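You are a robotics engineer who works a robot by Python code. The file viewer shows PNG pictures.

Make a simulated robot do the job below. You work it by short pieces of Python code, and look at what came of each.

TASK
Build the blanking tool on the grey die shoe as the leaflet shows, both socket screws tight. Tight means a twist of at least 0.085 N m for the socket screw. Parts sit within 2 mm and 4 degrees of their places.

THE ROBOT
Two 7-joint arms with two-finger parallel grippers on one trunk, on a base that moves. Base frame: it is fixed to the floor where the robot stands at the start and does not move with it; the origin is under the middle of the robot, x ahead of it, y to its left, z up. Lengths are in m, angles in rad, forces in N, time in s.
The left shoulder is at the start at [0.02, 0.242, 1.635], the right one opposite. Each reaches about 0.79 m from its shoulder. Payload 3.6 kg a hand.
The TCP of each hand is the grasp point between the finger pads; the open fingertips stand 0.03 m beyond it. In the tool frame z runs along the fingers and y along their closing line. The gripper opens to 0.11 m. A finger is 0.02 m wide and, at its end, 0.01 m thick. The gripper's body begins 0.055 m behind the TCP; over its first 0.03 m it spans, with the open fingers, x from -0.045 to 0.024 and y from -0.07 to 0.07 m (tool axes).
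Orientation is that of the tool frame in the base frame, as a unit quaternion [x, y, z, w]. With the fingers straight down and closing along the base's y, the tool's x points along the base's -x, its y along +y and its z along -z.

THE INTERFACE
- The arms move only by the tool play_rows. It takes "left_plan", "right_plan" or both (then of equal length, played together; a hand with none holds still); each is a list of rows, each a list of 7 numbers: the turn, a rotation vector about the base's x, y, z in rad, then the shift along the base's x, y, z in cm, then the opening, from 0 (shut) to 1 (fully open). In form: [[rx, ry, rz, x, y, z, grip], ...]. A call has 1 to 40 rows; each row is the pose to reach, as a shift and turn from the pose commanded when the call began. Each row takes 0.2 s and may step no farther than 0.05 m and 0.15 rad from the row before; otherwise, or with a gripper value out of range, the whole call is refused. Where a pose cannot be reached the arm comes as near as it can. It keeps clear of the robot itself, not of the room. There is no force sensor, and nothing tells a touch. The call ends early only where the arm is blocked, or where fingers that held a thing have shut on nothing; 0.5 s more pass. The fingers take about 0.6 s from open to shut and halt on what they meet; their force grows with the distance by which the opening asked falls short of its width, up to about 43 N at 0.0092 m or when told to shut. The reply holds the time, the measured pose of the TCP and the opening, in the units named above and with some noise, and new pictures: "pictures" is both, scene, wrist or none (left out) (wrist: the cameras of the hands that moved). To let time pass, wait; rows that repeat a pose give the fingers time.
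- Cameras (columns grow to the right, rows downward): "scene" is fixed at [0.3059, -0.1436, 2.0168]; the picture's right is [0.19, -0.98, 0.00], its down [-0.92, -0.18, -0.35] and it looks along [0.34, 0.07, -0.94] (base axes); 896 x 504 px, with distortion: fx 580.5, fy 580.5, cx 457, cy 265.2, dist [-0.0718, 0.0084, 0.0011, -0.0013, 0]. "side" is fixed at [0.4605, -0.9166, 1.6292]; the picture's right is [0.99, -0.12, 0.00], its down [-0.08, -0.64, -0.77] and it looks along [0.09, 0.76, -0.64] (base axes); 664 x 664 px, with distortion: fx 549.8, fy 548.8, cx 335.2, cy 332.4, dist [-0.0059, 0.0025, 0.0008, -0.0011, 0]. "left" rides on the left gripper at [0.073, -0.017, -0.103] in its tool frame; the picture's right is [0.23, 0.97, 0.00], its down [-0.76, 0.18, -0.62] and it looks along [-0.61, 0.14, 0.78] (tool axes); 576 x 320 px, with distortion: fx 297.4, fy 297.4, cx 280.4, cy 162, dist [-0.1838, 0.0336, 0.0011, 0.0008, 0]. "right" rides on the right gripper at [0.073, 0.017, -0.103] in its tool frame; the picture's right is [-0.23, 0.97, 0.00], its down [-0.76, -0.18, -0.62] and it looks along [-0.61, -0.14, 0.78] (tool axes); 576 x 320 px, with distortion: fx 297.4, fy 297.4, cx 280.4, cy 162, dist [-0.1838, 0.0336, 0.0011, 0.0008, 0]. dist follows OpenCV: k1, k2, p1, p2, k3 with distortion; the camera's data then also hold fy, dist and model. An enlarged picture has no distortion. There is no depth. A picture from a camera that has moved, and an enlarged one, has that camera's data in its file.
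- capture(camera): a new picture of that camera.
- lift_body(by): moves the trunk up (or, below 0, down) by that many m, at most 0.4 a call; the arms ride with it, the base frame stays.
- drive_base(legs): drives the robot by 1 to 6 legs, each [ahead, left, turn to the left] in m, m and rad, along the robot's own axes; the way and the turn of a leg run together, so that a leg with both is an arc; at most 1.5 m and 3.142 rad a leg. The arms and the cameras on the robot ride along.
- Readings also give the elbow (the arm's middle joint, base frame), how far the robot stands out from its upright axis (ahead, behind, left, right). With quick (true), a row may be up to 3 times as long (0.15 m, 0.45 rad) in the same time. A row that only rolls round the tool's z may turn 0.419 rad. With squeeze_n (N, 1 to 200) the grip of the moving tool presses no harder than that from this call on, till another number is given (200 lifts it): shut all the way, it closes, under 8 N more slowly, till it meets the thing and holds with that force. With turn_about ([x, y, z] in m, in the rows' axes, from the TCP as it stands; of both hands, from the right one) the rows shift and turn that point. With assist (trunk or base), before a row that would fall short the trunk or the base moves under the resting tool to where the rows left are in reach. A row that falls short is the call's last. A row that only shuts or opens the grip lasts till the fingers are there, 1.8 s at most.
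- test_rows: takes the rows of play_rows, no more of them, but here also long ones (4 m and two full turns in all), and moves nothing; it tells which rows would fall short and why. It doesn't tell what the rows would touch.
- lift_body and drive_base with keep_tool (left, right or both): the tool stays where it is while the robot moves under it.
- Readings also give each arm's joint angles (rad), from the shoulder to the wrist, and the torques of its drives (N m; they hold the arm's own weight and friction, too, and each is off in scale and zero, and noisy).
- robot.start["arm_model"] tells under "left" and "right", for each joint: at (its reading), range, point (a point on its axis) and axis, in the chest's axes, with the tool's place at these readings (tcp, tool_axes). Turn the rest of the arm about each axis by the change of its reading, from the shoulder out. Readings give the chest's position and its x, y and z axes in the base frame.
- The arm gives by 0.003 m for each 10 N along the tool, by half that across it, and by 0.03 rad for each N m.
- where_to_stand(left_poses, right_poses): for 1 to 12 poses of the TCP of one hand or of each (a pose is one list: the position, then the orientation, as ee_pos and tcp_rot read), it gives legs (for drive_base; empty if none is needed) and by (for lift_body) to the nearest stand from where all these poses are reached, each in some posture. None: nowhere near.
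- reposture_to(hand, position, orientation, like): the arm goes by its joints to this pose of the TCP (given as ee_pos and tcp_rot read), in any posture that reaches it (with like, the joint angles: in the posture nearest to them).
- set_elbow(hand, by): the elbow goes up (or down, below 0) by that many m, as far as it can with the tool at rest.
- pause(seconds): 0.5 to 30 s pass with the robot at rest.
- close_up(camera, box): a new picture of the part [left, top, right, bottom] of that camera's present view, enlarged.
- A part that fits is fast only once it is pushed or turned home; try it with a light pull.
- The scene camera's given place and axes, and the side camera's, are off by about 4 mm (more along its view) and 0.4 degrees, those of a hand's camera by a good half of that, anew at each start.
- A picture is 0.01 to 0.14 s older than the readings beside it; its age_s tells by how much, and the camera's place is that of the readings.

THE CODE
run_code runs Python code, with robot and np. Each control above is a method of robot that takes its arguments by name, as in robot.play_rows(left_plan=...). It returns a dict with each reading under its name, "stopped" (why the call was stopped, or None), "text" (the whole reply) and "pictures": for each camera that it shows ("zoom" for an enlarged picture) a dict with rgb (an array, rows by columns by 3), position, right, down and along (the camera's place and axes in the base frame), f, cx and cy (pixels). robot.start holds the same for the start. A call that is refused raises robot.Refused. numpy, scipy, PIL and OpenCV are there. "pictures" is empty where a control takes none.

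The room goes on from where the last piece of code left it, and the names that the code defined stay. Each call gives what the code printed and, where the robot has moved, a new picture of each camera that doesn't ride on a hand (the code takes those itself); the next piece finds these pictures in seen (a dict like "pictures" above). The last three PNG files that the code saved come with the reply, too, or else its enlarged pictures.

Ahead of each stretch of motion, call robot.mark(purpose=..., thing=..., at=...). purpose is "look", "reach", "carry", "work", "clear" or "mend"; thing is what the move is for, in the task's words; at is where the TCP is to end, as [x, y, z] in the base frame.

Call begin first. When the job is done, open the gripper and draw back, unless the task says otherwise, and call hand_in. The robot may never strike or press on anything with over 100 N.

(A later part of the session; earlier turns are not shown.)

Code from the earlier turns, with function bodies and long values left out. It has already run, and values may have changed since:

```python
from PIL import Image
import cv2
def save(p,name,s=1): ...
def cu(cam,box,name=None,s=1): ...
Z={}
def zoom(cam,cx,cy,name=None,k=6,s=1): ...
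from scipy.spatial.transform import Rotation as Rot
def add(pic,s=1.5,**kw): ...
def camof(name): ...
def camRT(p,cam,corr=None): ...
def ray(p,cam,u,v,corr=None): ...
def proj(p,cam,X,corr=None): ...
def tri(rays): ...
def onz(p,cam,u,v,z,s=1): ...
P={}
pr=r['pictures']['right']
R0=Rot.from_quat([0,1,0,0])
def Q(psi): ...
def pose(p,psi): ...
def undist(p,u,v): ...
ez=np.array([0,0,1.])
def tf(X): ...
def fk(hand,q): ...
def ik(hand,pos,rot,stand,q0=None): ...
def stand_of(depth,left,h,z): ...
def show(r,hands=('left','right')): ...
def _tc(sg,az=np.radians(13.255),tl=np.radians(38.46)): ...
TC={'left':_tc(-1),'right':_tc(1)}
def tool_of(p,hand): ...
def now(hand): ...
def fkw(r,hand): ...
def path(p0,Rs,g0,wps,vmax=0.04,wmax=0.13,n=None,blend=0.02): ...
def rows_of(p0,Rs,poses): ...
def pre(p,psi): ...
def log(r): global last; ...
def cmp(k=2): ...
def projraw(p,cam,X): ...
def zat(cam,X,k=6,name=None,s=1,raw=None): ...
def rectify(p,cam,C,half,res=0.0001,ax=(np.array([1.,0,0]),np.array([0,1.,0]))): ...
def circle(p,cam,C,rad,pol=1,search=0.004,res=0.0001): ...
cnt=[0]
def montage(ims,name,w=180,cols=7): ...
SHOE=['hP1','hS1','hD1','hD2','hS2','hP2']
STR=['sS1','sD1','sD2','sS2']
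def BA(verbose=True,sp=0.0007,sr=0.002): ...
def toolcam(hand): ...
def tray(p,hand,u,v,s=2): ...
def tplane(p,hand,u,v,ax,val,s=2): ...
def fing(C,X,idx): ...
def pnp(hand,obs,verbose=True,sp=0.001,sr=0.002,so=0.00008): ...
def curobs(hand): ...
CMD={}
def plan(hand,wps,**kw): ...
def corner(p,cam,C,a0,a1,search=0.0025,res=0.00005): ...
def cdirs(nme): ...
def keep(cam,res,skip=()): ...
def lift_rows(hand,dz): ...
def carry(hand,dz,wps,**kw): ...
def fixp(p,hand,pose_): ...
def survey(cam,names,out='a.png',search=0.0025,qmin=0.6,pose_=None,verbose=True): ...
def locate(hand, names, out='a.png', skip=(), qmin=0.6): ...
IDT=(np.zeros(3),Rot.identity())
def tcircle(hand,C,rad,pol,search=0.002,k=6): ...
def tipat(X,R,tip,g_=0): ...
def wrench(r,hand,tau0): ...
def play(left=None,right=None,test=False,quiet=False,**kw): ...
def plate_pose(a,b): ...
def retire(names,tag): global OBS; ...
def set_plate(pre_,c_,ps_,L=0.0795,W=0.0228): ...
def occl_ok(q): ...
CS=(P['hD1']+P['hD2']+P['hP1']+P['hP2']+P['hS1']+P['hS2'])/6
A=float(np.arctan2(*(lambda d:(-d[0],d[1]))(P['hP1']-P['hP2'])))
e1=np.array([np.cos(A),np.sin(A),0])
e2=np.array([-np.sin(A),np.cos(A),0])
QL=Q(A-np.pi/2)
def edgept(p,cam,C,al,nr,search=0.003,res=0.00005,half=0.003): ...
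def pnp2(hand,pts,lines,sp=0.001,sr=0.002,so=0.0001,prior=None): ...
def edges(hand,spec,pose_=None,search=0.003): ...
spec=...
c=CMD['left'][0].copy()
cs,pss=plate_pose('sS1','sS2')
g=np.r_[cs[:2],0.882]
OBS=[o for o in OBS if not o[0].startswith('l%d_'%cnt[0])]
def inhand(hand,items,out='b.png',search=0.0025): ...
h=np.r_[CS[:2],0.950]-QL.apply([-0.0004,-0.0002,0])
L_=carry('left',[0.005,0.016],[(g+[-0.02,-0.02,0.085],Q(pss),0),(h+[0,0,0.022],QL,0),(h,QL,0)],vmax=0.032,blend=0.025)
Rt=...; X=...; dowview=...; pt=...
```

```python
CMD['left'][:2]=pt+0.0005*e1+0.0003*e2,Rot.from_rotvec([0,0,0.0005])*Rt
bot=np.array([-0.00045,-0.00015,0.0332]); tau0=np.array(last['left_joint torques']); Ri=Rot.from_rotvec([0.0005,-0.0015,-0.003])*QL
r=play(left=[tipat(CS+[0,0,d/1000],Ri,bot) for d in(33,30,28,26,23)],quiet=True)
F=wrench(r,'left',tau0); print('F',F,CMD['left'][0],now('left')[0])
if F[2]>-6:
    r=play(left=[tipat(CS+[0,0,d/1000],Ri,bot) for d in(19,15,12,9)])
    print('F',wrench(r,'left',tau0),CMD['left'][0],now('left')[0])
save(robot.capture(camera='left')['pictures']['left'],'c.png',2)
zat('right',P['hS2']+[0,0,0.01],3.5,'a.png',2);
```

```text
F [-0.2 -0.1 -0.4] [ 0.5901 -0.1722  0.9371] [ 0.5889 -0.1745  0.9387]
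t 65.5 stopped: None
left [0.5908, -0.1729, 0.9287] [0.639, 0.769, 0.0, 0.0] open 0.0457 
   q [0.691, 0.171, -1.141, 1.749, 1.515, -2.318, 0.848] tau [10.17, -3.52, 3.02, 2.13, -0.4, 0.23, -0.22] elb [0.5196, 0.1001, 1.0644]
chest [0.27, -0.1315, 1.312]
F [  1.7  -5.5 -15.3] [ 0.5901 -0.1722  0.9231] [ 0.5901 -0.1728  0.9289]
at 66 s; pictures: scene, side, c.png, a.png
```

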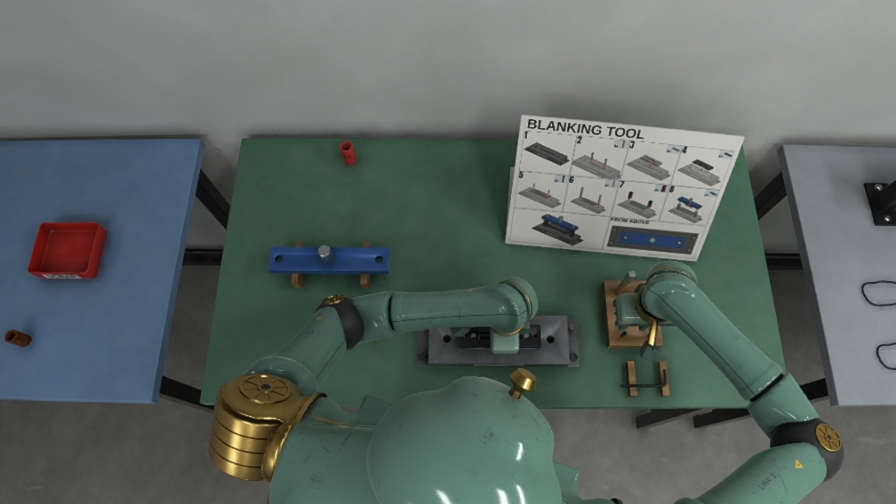

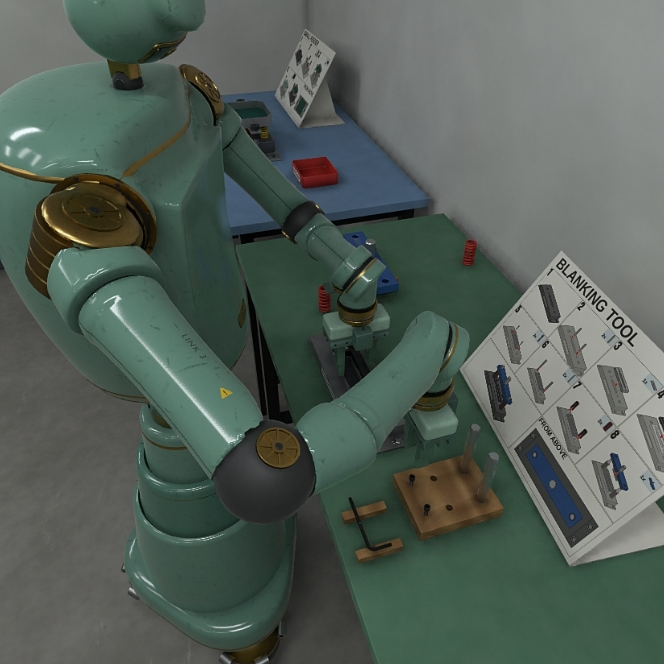

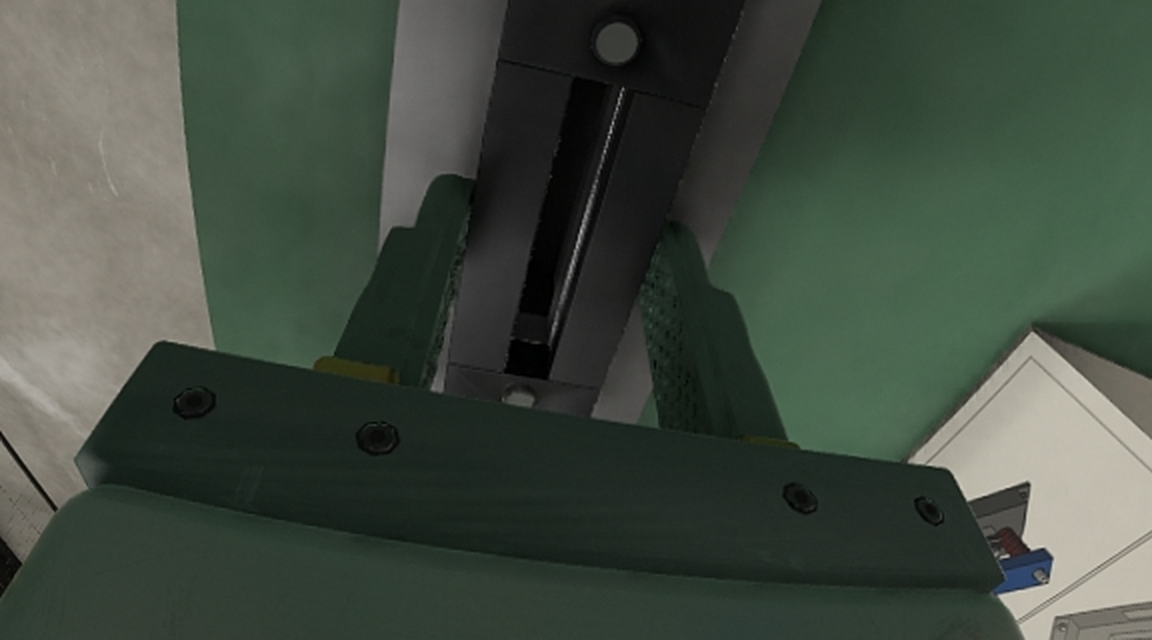

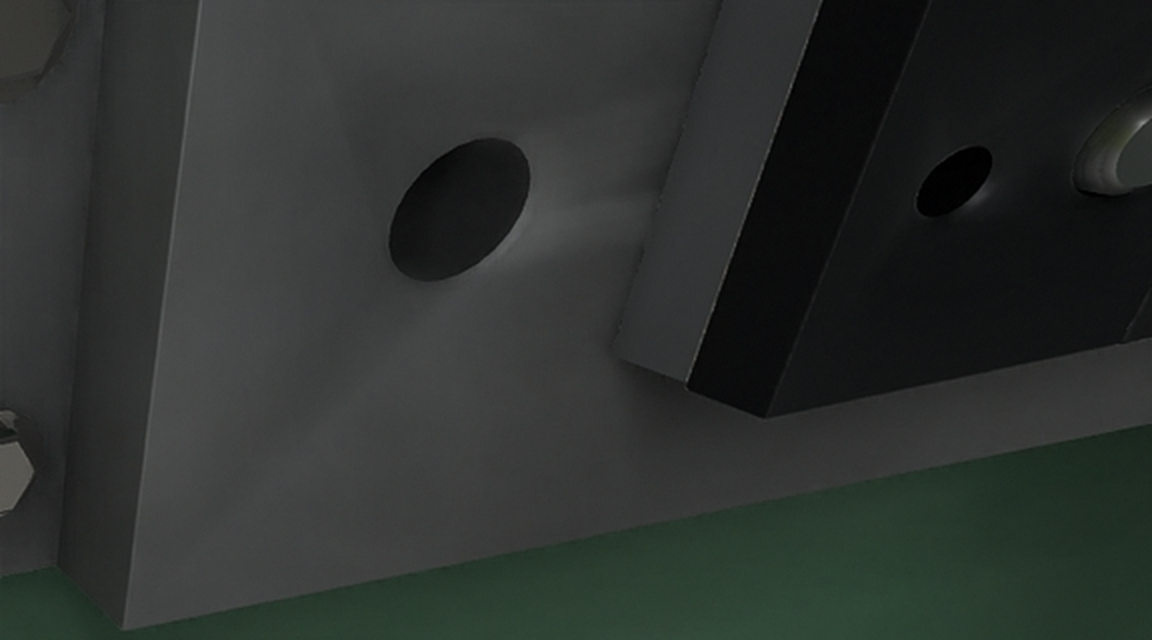

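```python
c=CMD['left'][0].copy()
robot.mark(purpose='clear',thing='stripper plate',at=[float(c[0]),float(c[1]),0.96])
r=play(left=[(np.r_[c[:2],0.927],Ri,0),(np.r_[c[:2],0.927],Ri,0.062),(np.r_[c[:2],0.937],QL,0.062),(np.r_[c[:2],0.958],QL,0.062)],quiet=True)
def RB(az,tilt): return Rot.from_rotvec([0,0,az])*Rot.from_rotvec([0,-tilt,0])*Q(-np.pi)
Rb=RB(0.3,0.68); gB=np.r_[P['spB'][:2],0.895]-Rb.apply([0,0,0.015]); print(P['spB'],gB)
hovB=gB+[-0.02,-0.005,0.075]
L_=plan('left',[(np.r_[c[:2],0.985]+[0.02,0.03,0],QL,0.06),(hovB,Rb,0.055)],vmax=0.035)
gs=P['scr1']+[0,0,0.024]
R_=plan('right',[(gs+[0,0,0.018],Q(A),0.026)],n=6); R_=[tuple(CMD['right'])]*(len(L_)-6)+R_
ok=play(left=L_+path(hovB,Rb,0.055,[(gB,Rb,0.055)]),right=R_,test=True)
if ok:
    robot.mark(purpose='reach',thing='first socket screw',at=gs.tolist())
    r=play(left=L_,right=R_)
    save(robot.capture(camera='left')['pictures']['left'],'c.png',2)
    (pt,Rt),res=locate('right',['scr1','scr2','rk_nr','rk_nl','rk_fr','sh_fr'],'b.png',qmin=0.5); print(CMD['right'][0])
    zoom('scene',498,340,'a.png',k=6,s=1.5)
```

```text
[0.9476 0.2334 0.9111] [0.9386 0.2306 0.9067]
every row is in reach
t 71.6 stopped: None
left [0.9185, 0.2242, 0.9826] [0.932, 0.141, 0.331, -0.051] open 0.0557 
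   q [0.916, 0.838, -0.976, 1.262, 0.908, -1.169, -1.876] tau [15.07, 4.73, 5.91, 1.74, -0.38, 0.07, -0.14] elb [0.5364, 0.2908, 1.1732]
right [0.6472, -0.418, 0.9371] [-0.096, 0.995, 0.002, -0.001] open 0.0253 
   q [1.08, 0.784, -1.414, 1.726, 1.658, -1.672, 1.115] tau [16.42, 2.24, 7.93, 1.03, -0.13, 0.02, 0.0] elb [0.427, -0.6029, 1.1889]
chest [0.2691, -0.1313, 1.3114]
right scr1 [-0.06  0.01] r4.89; scr2 [ 0.06 -0.04] r4.91; rk_nr [ 0.02 -0.32] r0.00; rk_nl [0.16 0.33] r0.00; sh_fr [ 0.55 -0.02] r0.00
pnp right 5 pos [ 0.6471 -0.4185  0.9361] rot [ 0.0051 -0.0025  0.1956] d [ 2.98  0.65  3.16  1.46 -0.04 -0.54] sd [0.94 1.82 0.59 0.11 0.08 0.09] maxres 0.18
[ 0.6465 -0.4186  0.9358]
at 72 s; pictures: scene, side, c.png, b.png, a.png
```

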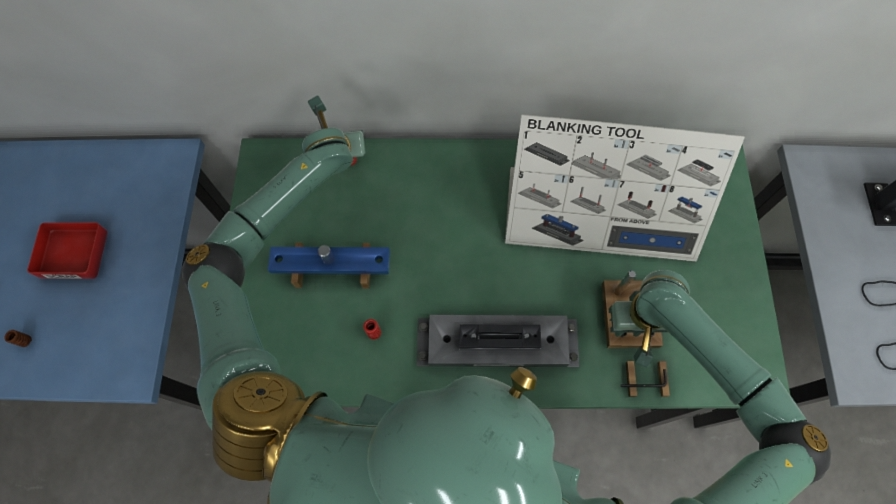

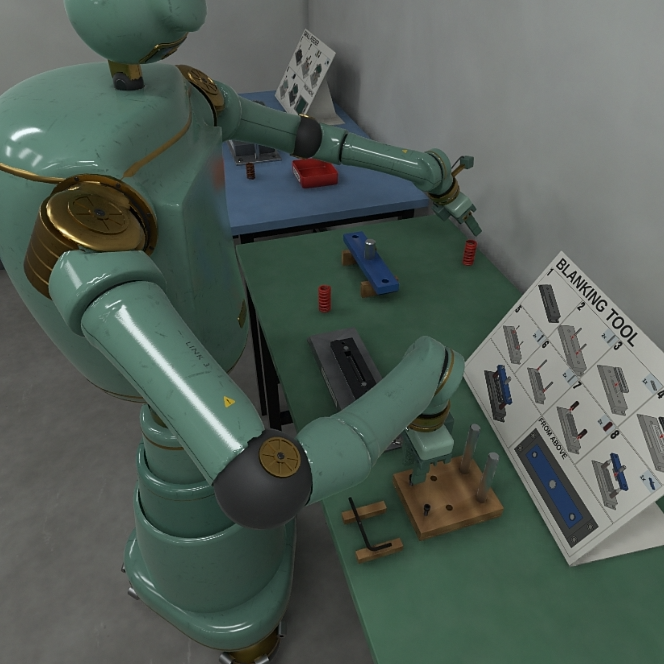

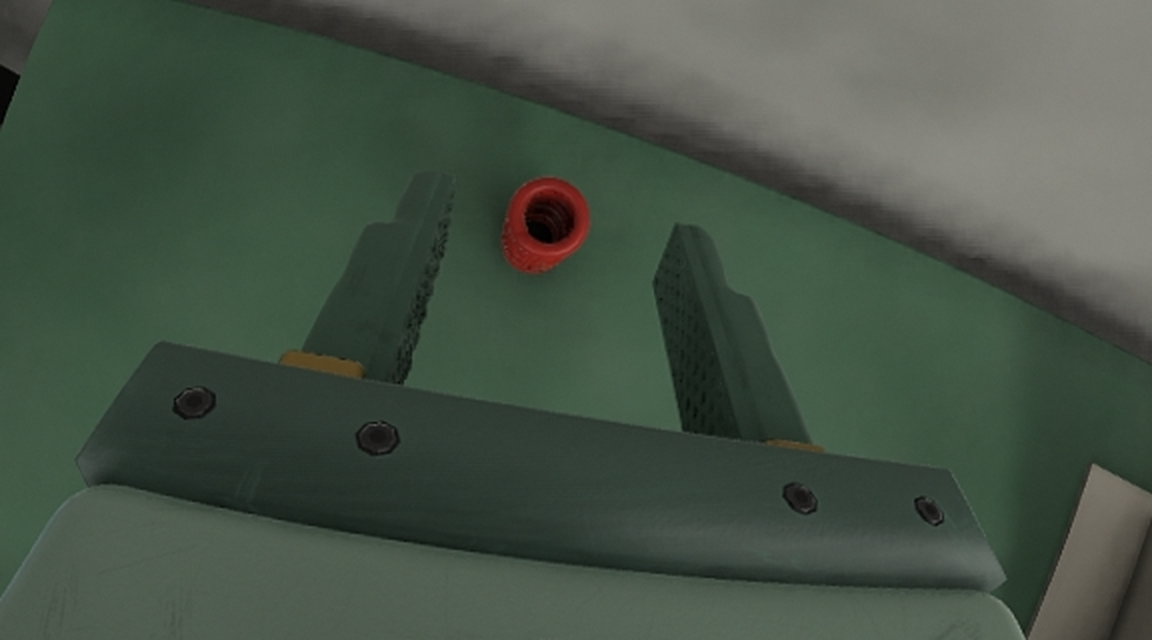

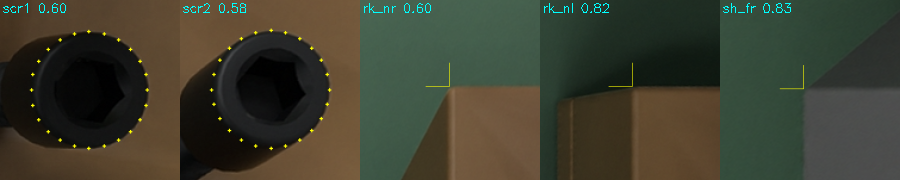

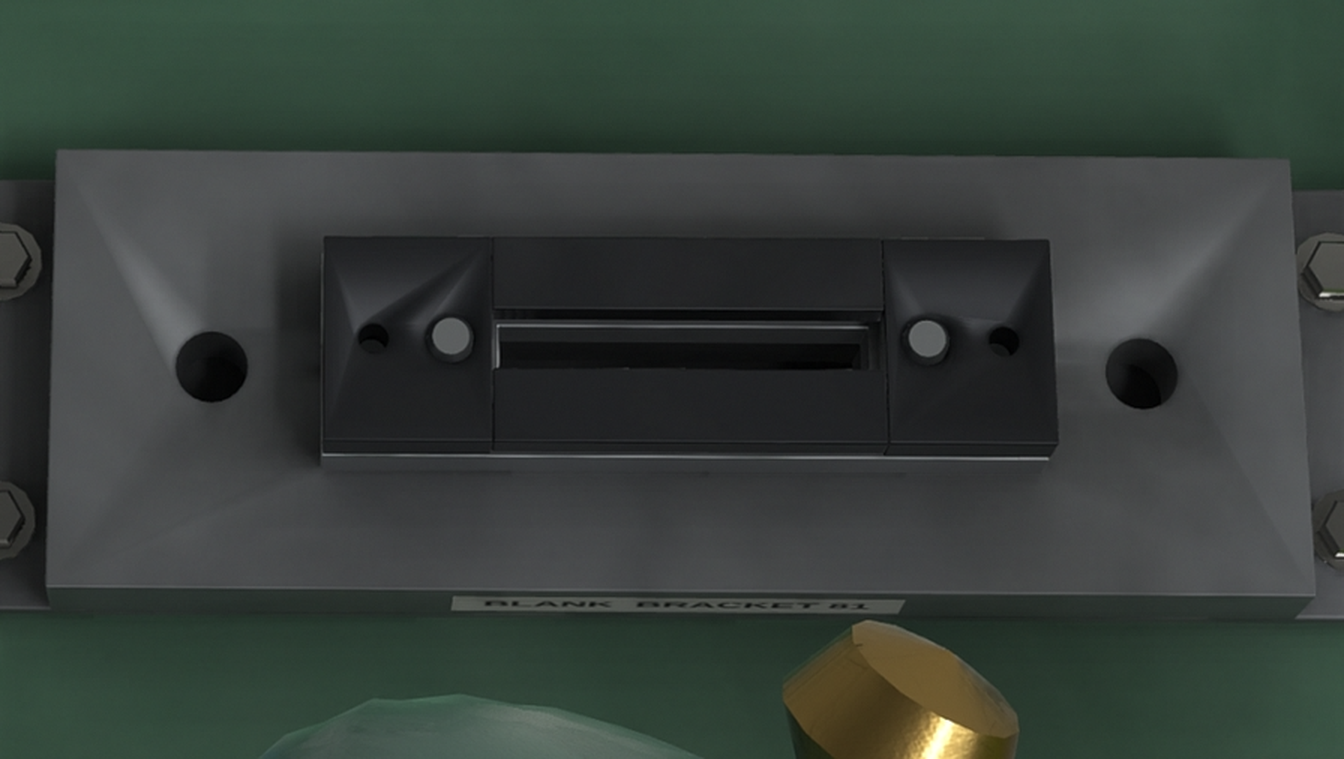

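```python
CMD['right'][:2]=pt,Rot.from_rotvec([-0.002,0.001,-0.003])*Rt
r=play(right=[(gs+[0,0,d],Q(A),o) for d,o in((0.011,0.024),(0.004,0.02),(0.0,0.018))],quiet=True)
X=inhand('right',[('head',[0,0,0.0245],0.005,1)],search=0.002)
if np.linalg.norm(X[0][:2])<0.001:
    r=play(right=[(gs,Q(A),0.0)])
    X=inhand('right',[('head',[0,0,0.0245],0.005,1)],search=0.001)
    res=survey('right',['scr2','rk_nr','rk_nl','sh_fr'],'a.png',0.002,0.4,(gs,Q(A))); pt,Rt=pnp('right',list(res.values())); print('screw in tool',Rt.inv().apply(P['scr1']-pt)*1000, Rt.inv().apply(-ez))
Z['rs1']=zoom('right',280,105,'c.png',k=5,s=2)
```

```text
tool circle [ 0.04 -0.45 24.5 ] r 4.89 q 0.62
t 73.2 stopped: None
right [0.6451, -0.4167, 0.9185] [-0.094, 0.996, -0.001, -0.001] open 0.0082 
   q [1.047, 0.766, -1.419, 1.689, 1.614, -1.637, 1.096] tau [17.07, 1.02, 7.41, 1.08, -0.15, -0.02, -0.01] elb [0.4302, -0.5939, 1.1789]
chest [0.269, -0.1312, 1.3114]
tool circle [-0.34  0.15 24.5 ] r 4.91 q 0.36
right scr2 [-0.11  0.11] r4.87; rk_nr [-0.07 -0.06] r0.00; rk_nl [0.35 0.13] r0.00; sh_fr [ 0.69 -0.58] r0.00
pnp right 4 pos [ 0.6461 -0.4187  0.9181] rot [ 0.0018 -0.0006  0.1918] d [ 3.52 -0.4   3.13  0.05 -0.2  -0.5 ] sd [1.01 1.93 0.65 0.09 0.09 0.08] maxres 0.09
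screw in tool [-0.3745 -0.0761 24.2856] [ 0.0007 -0.0017  1.    ]
at 73 s; pictures: scene, side, b.png, a.png, c.png
```

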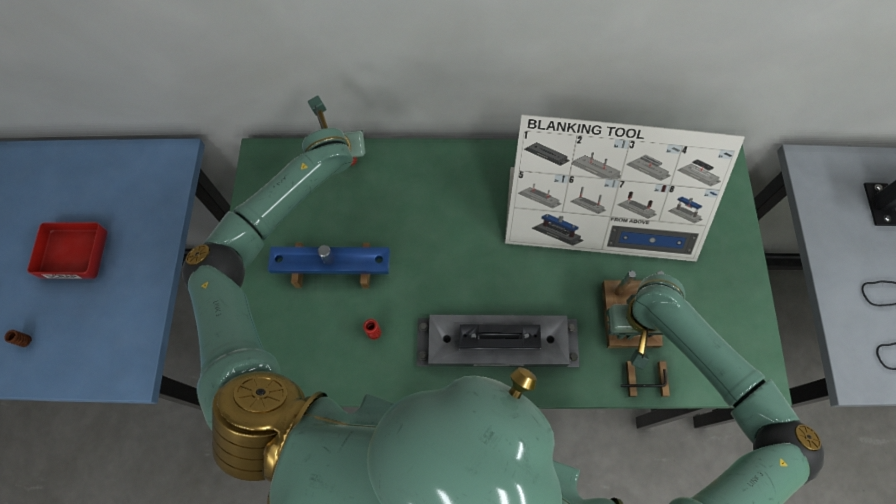

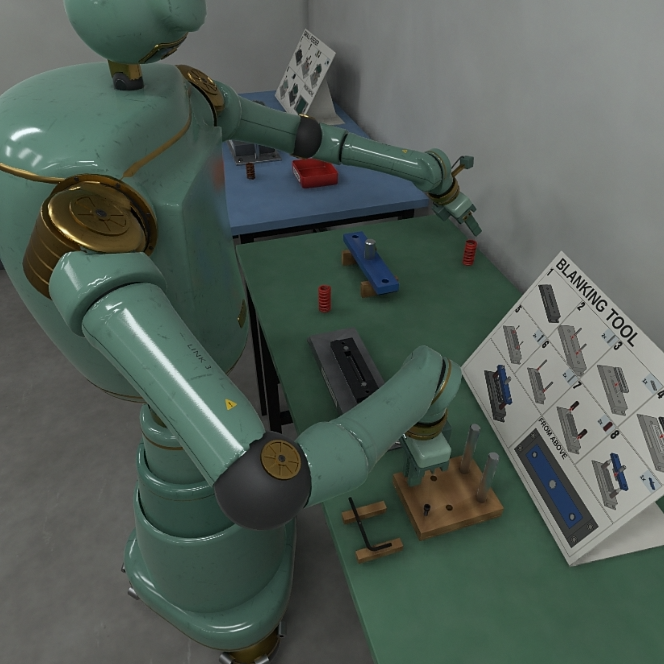

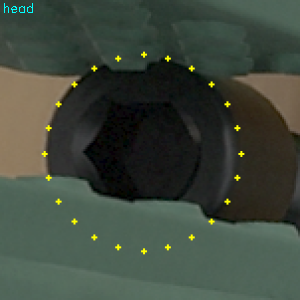

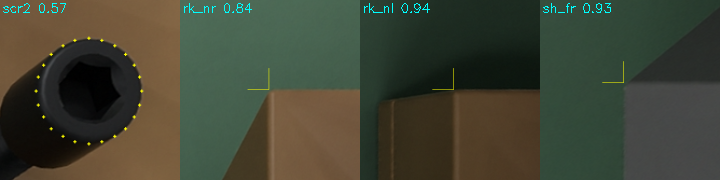

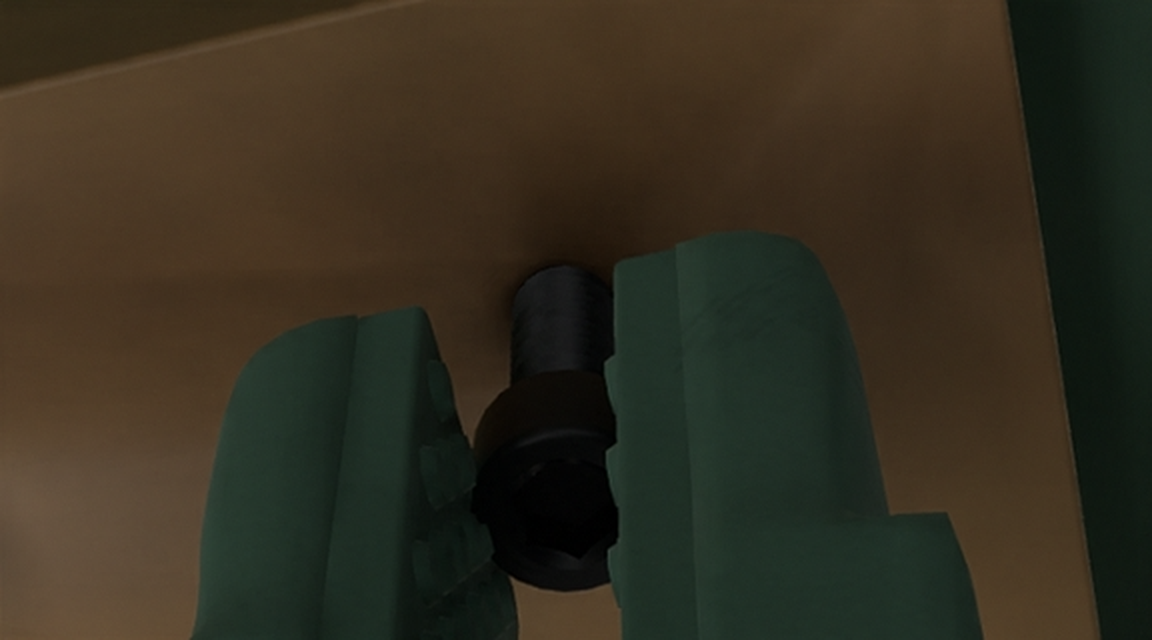

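```python
set_plate('s',CS+[0,0,0.026],A-np.pi/2)
robot.mark(purpose='carry',thing='first socket screw',at=(P['hS1']+[0,0,0.065]).tolist())
r=play(right=lift_rows('right',[0.004,0.013,0.026,0.04]),quiet=True)
X=inhand('right',[('head',[-0.0003,0,0.0245],0.005,1),('headlow',[-0.0003,0,0.030],0.005,1),('tip',[0,0,0.064],0.003,1)],search=0.0015)
zoom('right',280,105,'c.png',k=5,s=2);
```

```text
tool circle [-0.33  0.16 24.5 ] r 4.92 q 0.35
tool circle [-1.14 -0.12 30.  ] r 5.48 q 0.12
tool circle [-1.53 -0.49 64.  ] r 3.08 q 0.60
at 74 s; pictures: scene, side, b.png, c.png
```

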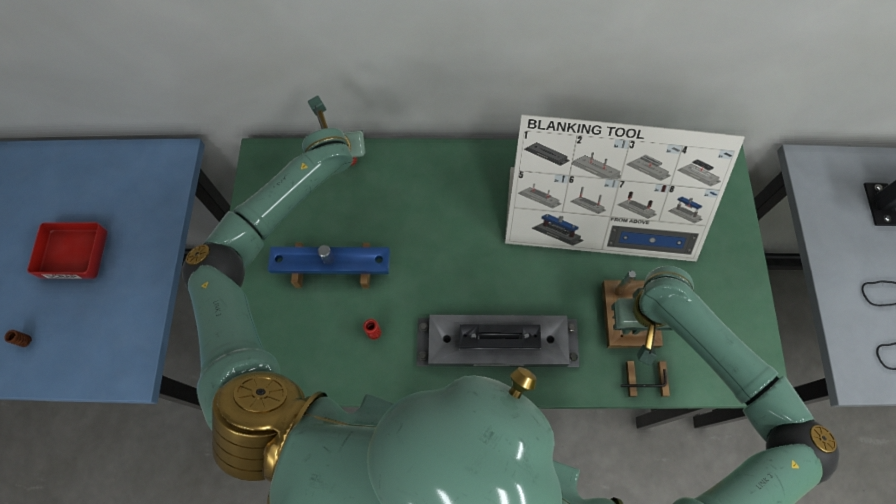

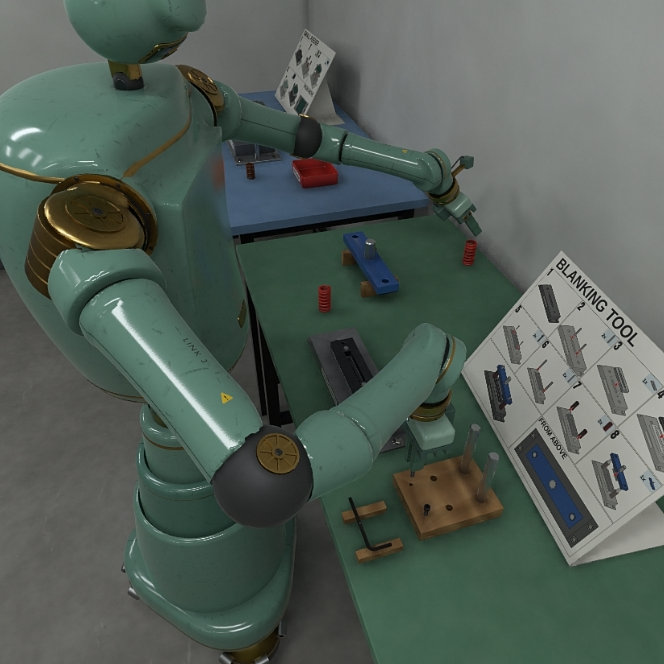

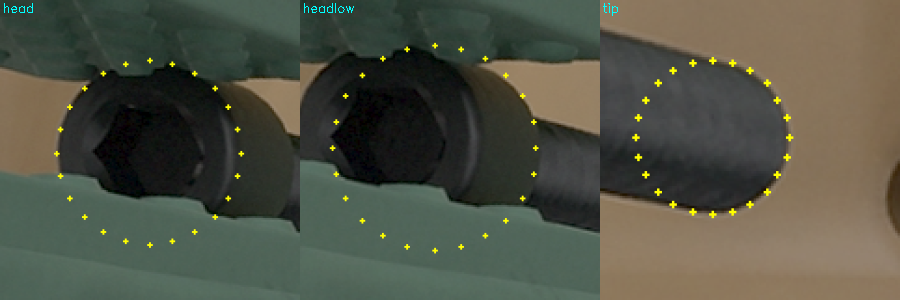

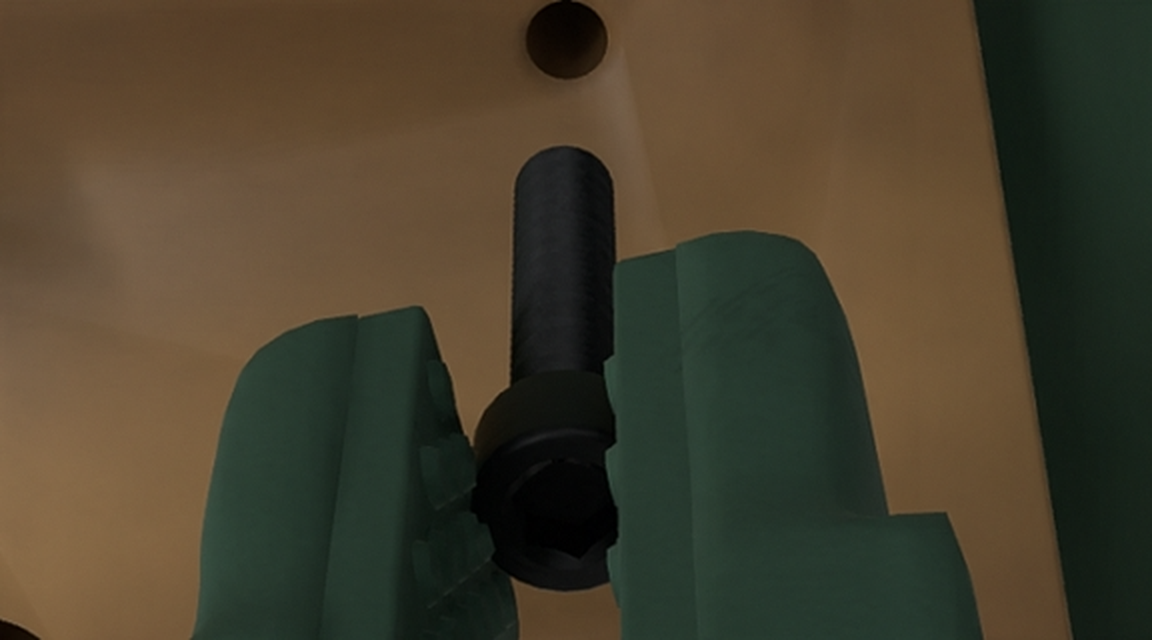

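```python
tip=np.array([-0.0003,-0.00015,0.062])
p0=CMD['right'][0]; h=tipat(P['hS1']+[0,0,0.030],Q(A+np.pi),tip)[0]
def carry_turn(p0,h,ps0,ps1,g_,up0=0.035,up1=0.02,n=None):
    n=n or int(np.ceil(abs(ps1-ps0)/0.14+2))
    pp=path(p0,R0,g_,[(p0+[0,0,up0],R0,g_),(h+[0,0,up1],R0,g_),(h,R0,g_)],n=n,blend=0.015)
    w=np.minimum(1,np.minimum(np.arange(n)+1,n-np.arange(n))*0.4); u=np.cumsum(w)/w.sum()
    return [(p[0],Q(ps0+(ps1-ps0)*k),g_) for p,k in zip(pp,u)]
R_=carry_turn(p0,h,A,A+np.pi,0)
if play(right=R_,test=True):
    r=play(right=R_)
    save(robot.capture(camera='right')['pictures']['right'],'c.png',2)
    (pt,Rt),res=locate('right',['hP1','hP2','dowA','dowB','sS1','sS2','sh_nl','sh_nr'],skip=('sS1','sS2'),qmin=0.4); print(h)
    X=inhand('right',[('head',[-0.0003,0,0.0245],0.005,1),('tip',[-0.0003,0,0.0613],0.003,1)],search=0.0008)
```

```text
every row is in reach
t 79.9 stopped: None
right [0.577, -0.1032, 0.9732] [0.996, 0.093, 0.001, -0.001] open 0.0082 
   q [1.023, 0.009, -1.449, 1.676, 1.709, -2.14, -1.154] tau [15.97, -4.09, 7.35, 1.78, -0.07, -0.06, -0.05] elb [0.5138, -0.3853, 1.1366]
chest [0.269, -0.131, 1.3115]
right hP1 [-0.04 -0.04] r7.97; hP2 [-0.07  0.24] r8.05; dowA [-0.05  0.1 ] r3.99; dowB [0.1  0.25] r4.04; sS2 [ 0.06 -0.6 ] r3.35; sh_nl [ 0.12 -0.6 ] r0.00; sh_nr [-0.1  -0.59] r0.00
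pnp right 6 pos [ 0.5751 -0.1034  0.9721] rot [ 0.0118 -0.0072 -2.9579] d [-4.34 -7.65 -4.77 -1.78  0.3  -0.83] sd [0.58 1.12 0.35 0.11 0.08 0.09] maxres 0.28
[ 0.5776 -0.1049  0.973 ]
tool circle [-0.4   0.16 24.5 ] r 4.92 q 0.35
tool circle [-1.11 -0.63 61.3 ] r 2.80 q 0.25
at 80 s; pictures: scene, side, c.png, a.png, b.png
```

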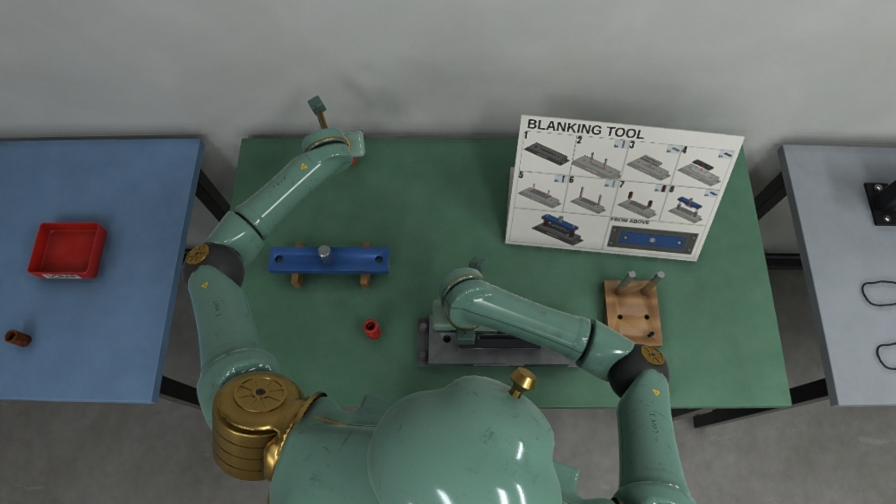

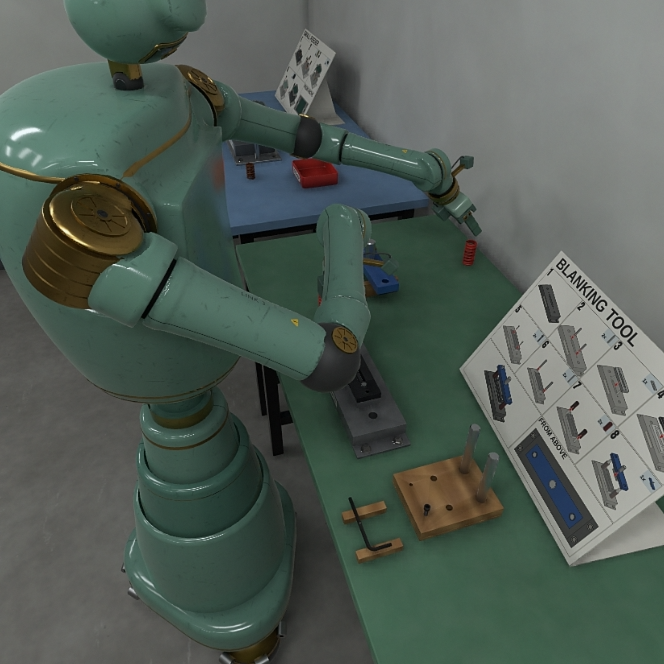

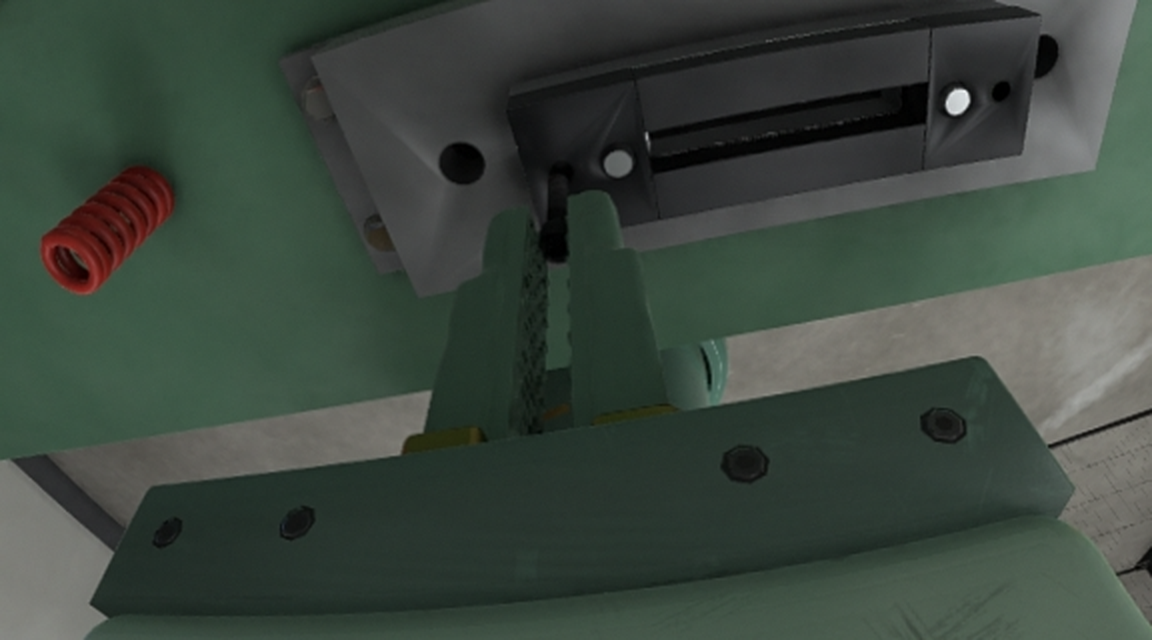

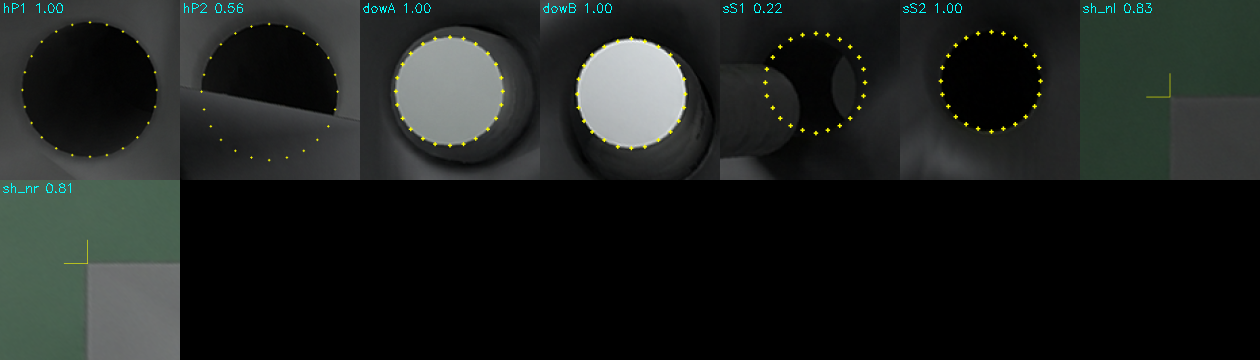

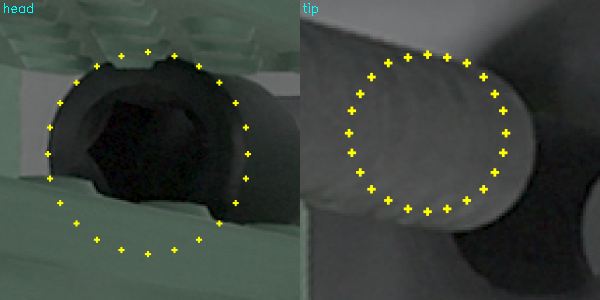

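```python
keep('right',res,skip=('sS1','sS2','dowA','dowB'))
P['xdA']=P['dowA'].copy(); P['xdB']=P['dowB'].copy(); P['xS2']=P['sS2'].copy()
keep('right',{'xdA':res['dowA'],'xdB':res['dowB'],'xS2':res['sS2']})
rs=survey('scene',['hP2','dowB','sS2'],None,0.001,0.5)
# the stripper's old observations belong to its old place
SALL=STR+['s_fl','s_fr','s_nl','s_nr']; retire(SALL,'old')
for n in SALL: P['old'+n]=tri([ray(Z[o[0]],camof(o[0]),o[2],o[3]) for o in OBS if o[1]=='old'+n])[0]
MODEL={'hP1':(0,104,0,.03),'hS1':(0,69,0,.03),'hD1':(0,52,0,.03),'hD2':(0,-52,0,.03),'hS2':(0,-69,0,.03),'hP2':(0,-104,0,.03),'sh_fl':(49.9,139.9,0,.15),'sh_fr':(49.9,-139.9,0,.15),'sh_nl':(-49.9,139.9,0,.15),'sh_nr':(-49.9,-139.9,0,.15),'xdA':(0,52,30,.15),'xdB':(0,-52,30,.15),'xS2':(0,-69,26,.3)}
def shoe_con(C,X,idx):
    a,b=X[idx['hP1']],X[idx['hP2']]; c_=(a+b)/2; u=a-b; u[2]=0; u/=np.linalg.norm(u); M=np.array([np.cross(u,ez),u,ez])
    return np.concatenate([(M@(X[idx[n]]-c_)*1000-m[:3])/m[3] for n,m in MODEL.items()])
EXTRA=[fing,shoe_con]
def BA2(**kw):
    used={o[1] for o in OBS}; held={n:P.pop(n) for n in list(P) if n not in used}
    try: BA(**kw)
    finally: P.update(held)
BA2(sp=0.001)
def shoe_update():
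    global CS,A,e1,e2
    CS=sum(P[n] for n in SHOE)/6; d=P['hP1']-P['hP2']; A=float(np.arctan2(-d[0],d[1])); e1=np.array([np.cos(A),np.sin(A),0]); e2=np.array([-np.sin(A),np.cos(A),0]); print(CS,A)
def sh(X): return ((X-CS)@np.array([e1,e2,ez]).T*1000).round(2)
shoe_update()
for n in MODEL: print(n,sh(P[n]))
pt,Rt=pnp('right',curobs('right')); print(sh(pt+Rt.apply(tip)),Rt.apply([0,0,1.]))
```

```text
scene 
scene [ 0.7  2.3 -0.7 -3.4 -4.7 -2.2] +- [1.1 1.1 0.9 1.3 1.3 1. ]
side [-5.8  4.4 -0.6  0.8 -0.1  1.5] +- [0.6 0.9 0.9 1.  0.9 0.8]
left [ 0.3 -0.1 -0.8  0.3 -0.2 -2.1] +- [1.6 1.5 1.1 0.3 0.3 0.8]
right [ 3.3 -1.3  2.9  1.  -1.1  2.4] +- [1.1 0.9 0.9 0.2 0.3 0.9]
s_rack 64 rms 0.11 max 0.42 
d_rack 64 rms 0.13 max 0.44 
l0_die 9 rms 0.13 max 0.25 [-0.8  0.2  0.6  1.2 -1.2  0.7]
r0_sh1 5 rms 0.15 max 0.27 [-3.2 -1.9 -1.9 -0.1  0.2  0.1]
r1_hP1 14 rms 0.08 max 0.20 [ 2.2 -2.3 -1.3  0.9 -0.2  0.1]
l2_tP1 5 rms 0.06 max 0.12 [-0.3 -0.4 -0.1 -0.5 -0.   0.6]
r4_hP1 5 rms 0.02 max 0.04 [ 0.4  0.4  0.7 -0.4  1.3 -0.3]
r6_dow1 7 rms 0.04 max 0.08 [-0.6 -1.4  0.5  0.8  0.3  0.6]
l7_dD2 3 rms 0.02 max 0.03 [-0.1  0.6  1.2  0.3  0.7 -1.3]
r9_dow1 4 rms 0.02 max 0.04 [ 0.9 -1.2  2.3  0.5 -0.3 -0.2]
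r12_hP1 8 rms 0.04 max 0.09 [-0.7  1.2  1.5 -0.6 -1.3  1.2]
r13_hP1 6 rms 0.03 max 0.06 [ 0.6  0.9  0.7 -0.9 -0.9 -1.2]
r14_hP1 6 rms 0.04 max 0.08 [-1.8  2.2  0.2 -0.5  0.2  0.2]
r15_hP1 5 rms 0.03 max 0.05 [ 0.1  0.5 -0.1 -0.5  0.6 -0.1]
r17_hP1 7 rms 0.06 max 0.15 [-2.4 -4.  -4.7 -0.6  0.1 -0.5]
{'shoe': 0.8803, 'die': 0.8625, 'top': 0.906, 'str': 0.8607, 'table': 0.8487, 'sp': 0.9103, 'kb': 0.8626, 'pil': 0.979, 'dow': 0.9087, 'scr': 0.8929, 'rk': 0.8714}
hD1 [ 0.581  -0.1214  0.8802] [0.42 0.32 0.84]
hD2 [ 0.6002 -0.2236  0.8802] [0.43 0.32 0.84]
dow1 [ 0.6865 -0.4112  0.9087] [0.51 0.36 0.87]
dow2 [ 0.6969 -0.4663  0.9087] [0.54 0.38 0.87]
[ 0.5906 -0.1725  0.8802] 0.18595455336804645
hP1 [  0.   103.99   0.01]
hS1 [-0. 69. -0.]
hD1 [-0. 52.  0.]
hD2 [  0. -52.  -0.]
hS2 [ -0. -69.  -0.]
hP2 [   0.   -104.     -0.01]
sh_fl [ 49.99 140.07   0.27]
sh_fr [  49.82 -140.08    0.39]
sh_nl [-49.71 139.67   0.17]
sh_nr [ -49.62 -139.88    0.38]
xdA [-0.01 51.82 30.01]
xdB [  0.19 -52.16  30.03]
xS2 [  0.15 -69.67  26.43]
pnp right 7 pos [ 0.5763 -0.1037  0.9724] rot [ 0.0066 -0.0037 -2.9579] d [-2.31 -3.95 -4.73 -0.56  0.06 -0.52] sd [0.55 1.07 0.33 0.1  0.07 0.08] maxres 0.15
[-1.39 70.27 30.26] [ 0.0047 -0.0021 -1.    ]
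at 80 s; pictures: 687_zoom.png, 688_zoom.png, 689_zoom.png
```

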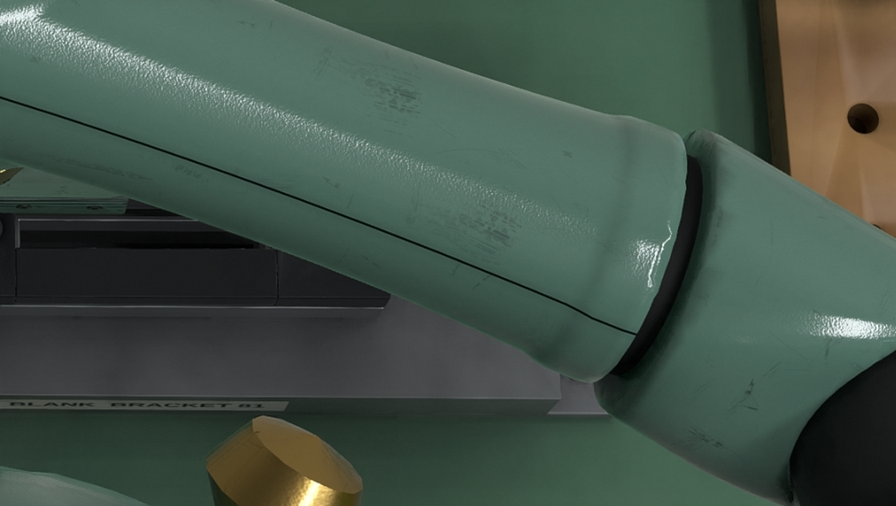

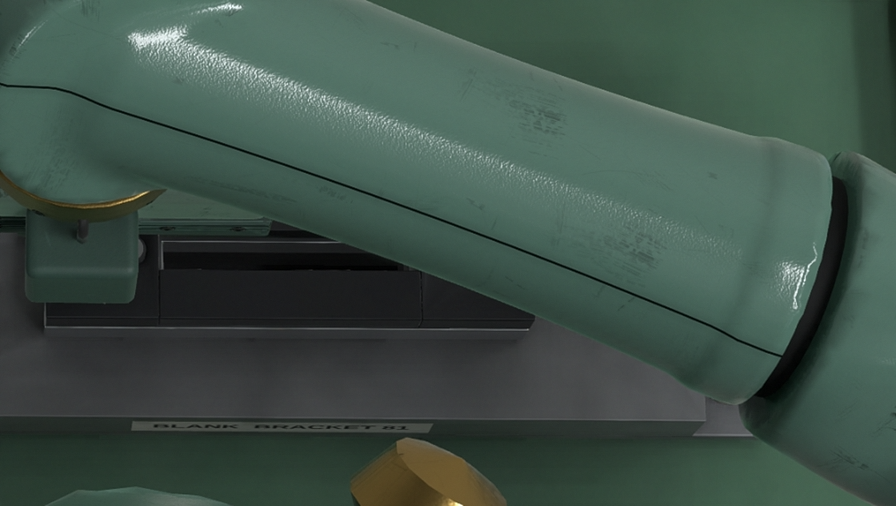

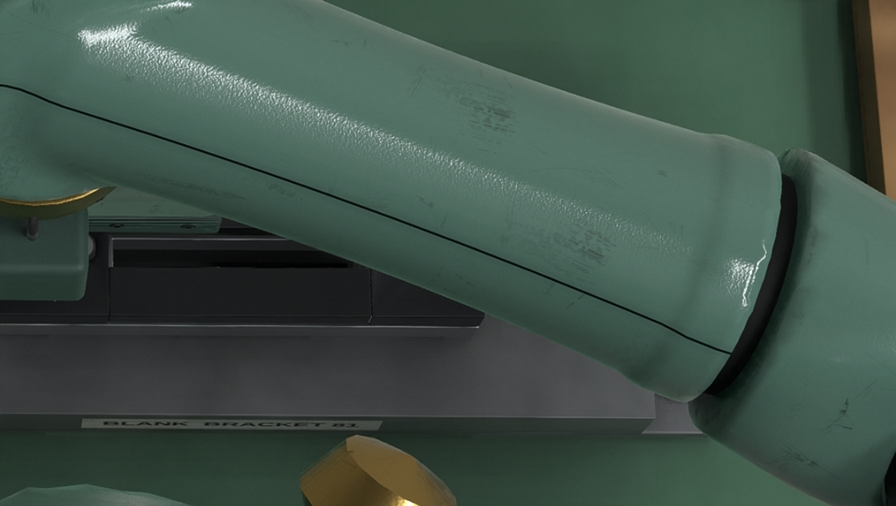

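```python
CORR_old=np.array([0.2,-1.3,2.3,1.1,-1.4,1.4])/1000
FR=[('r_f1',(602,108),'r_f2',(460,135),0.0442),('r9',(400,266),'r9',(660,209),0.0081),('r8',(402,511),'r8',(709,445),0.0285),('rs1',(358,318),'rs1',(676,245),0.0082),('r10',(438,358),'r10',(641,313),0.0081)]
for p1,u1,p2,u2,op in FR:
    a=tplane(Z[p1],'right',*u1,2,0.03); b=tplane(Z[p2],'right',*u2,2,0.03); print(op,(a*1000).round(2),(b*1000).round(2),'extra %.2f'%((b[1]-a[1]-op)*1000))
# the wide-open start picture
im=pr['rgb']; c1=cv2.resize(im[115:155,145:195],None,fx=12,fy=12,interpolation=cv2.INTER_CUBIC); c2=cv2.resize(im[65:105,378:428],None,fx=12,fy=12,interpolation=cv2.INTER_CUBIC)
prt=fixp(pr,'right',IDT)
for cimg,(x0,y0),sg in((c1,(145,115),-1),(c2,(378,65),1)):
    for X_ in([0.0096,sg*0.0558,0.03],[-0.0096,sg*0.0558,0.03],[0.0098,sg*0.0591,0.03]):
        u,v=projraw(prt,'right',X_); cv2.circle(cimg,(int((u-x0+.5)*12),int((v-y0+.5)*12)),2,(255,255,0),-1)
Image.fromarray((255*(np.hstack([c1,c2])/255.)**0.7).astype(np.uint8)).save('a.png')
```

```text
0.0442 [  9.82 -26.16  30.  ] [ 9.8  26.15 30.  ] extra 8.12
0.0081 [ 9.71 -8.36 30.  ] [ 9.71  8.27 30.  ] extra 8.53
0.0285 [  9.76 -18.56  30.  ] [ 9.59 18.59 30.  ] extra 8.65
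0.0082 [ 9.67 -8.24 30.  ] [ 9.84  8.07 30.  ] extra 8.11
0.0081 [ 9.78 -8.36 30.  ] [ 9.82  8.21 30.  ] extra 8.46
at 80 s; pictures: a.png
```

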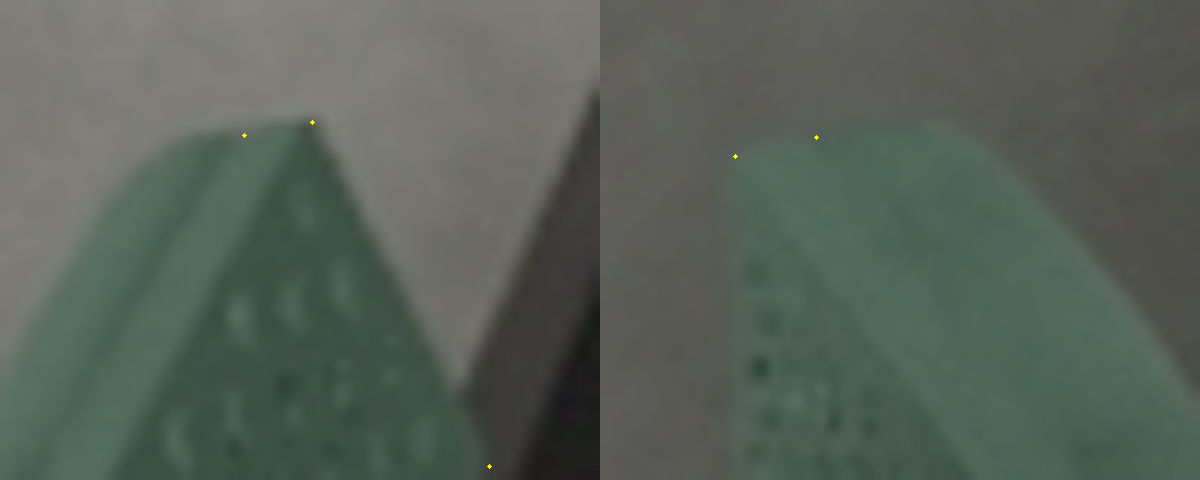

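```python
def conv(X):
    R,t=TC['right']; Ro=R@Rot.from_rotvec(CORR_old[:3]).as_matrix(); to=t+R@CORR_old[3:]; Rn,tn=toolcam('right'); return tn+Rn@(Ro.T@(np.array(X)-to))
tip=conv([-0.0003,-0.00015,0.062]); head=conv([-0.00035,0.0001,0.0243]); print(tip*1000,head*1000)
print('tip now',sh(pt+Rt.apply(tip)))
P['dowA']=P['xdA'].copy(); P['dowB']=P['xdB'].copy(); set_plate('s',CS+[0,0,0.026]-0.0003*e2,A-np.pi/2)
dowview((pt,Rt),'a.png',P['hS1']+[0,0,0.026],(0.0033,),'right')
```

```text
[-0.622  -0.2828 62.8675] [-0.7813 -0.0721 25.1675]
tip now [-1.71 70.41 29.39]
at 80 s; pictures: a.png
```

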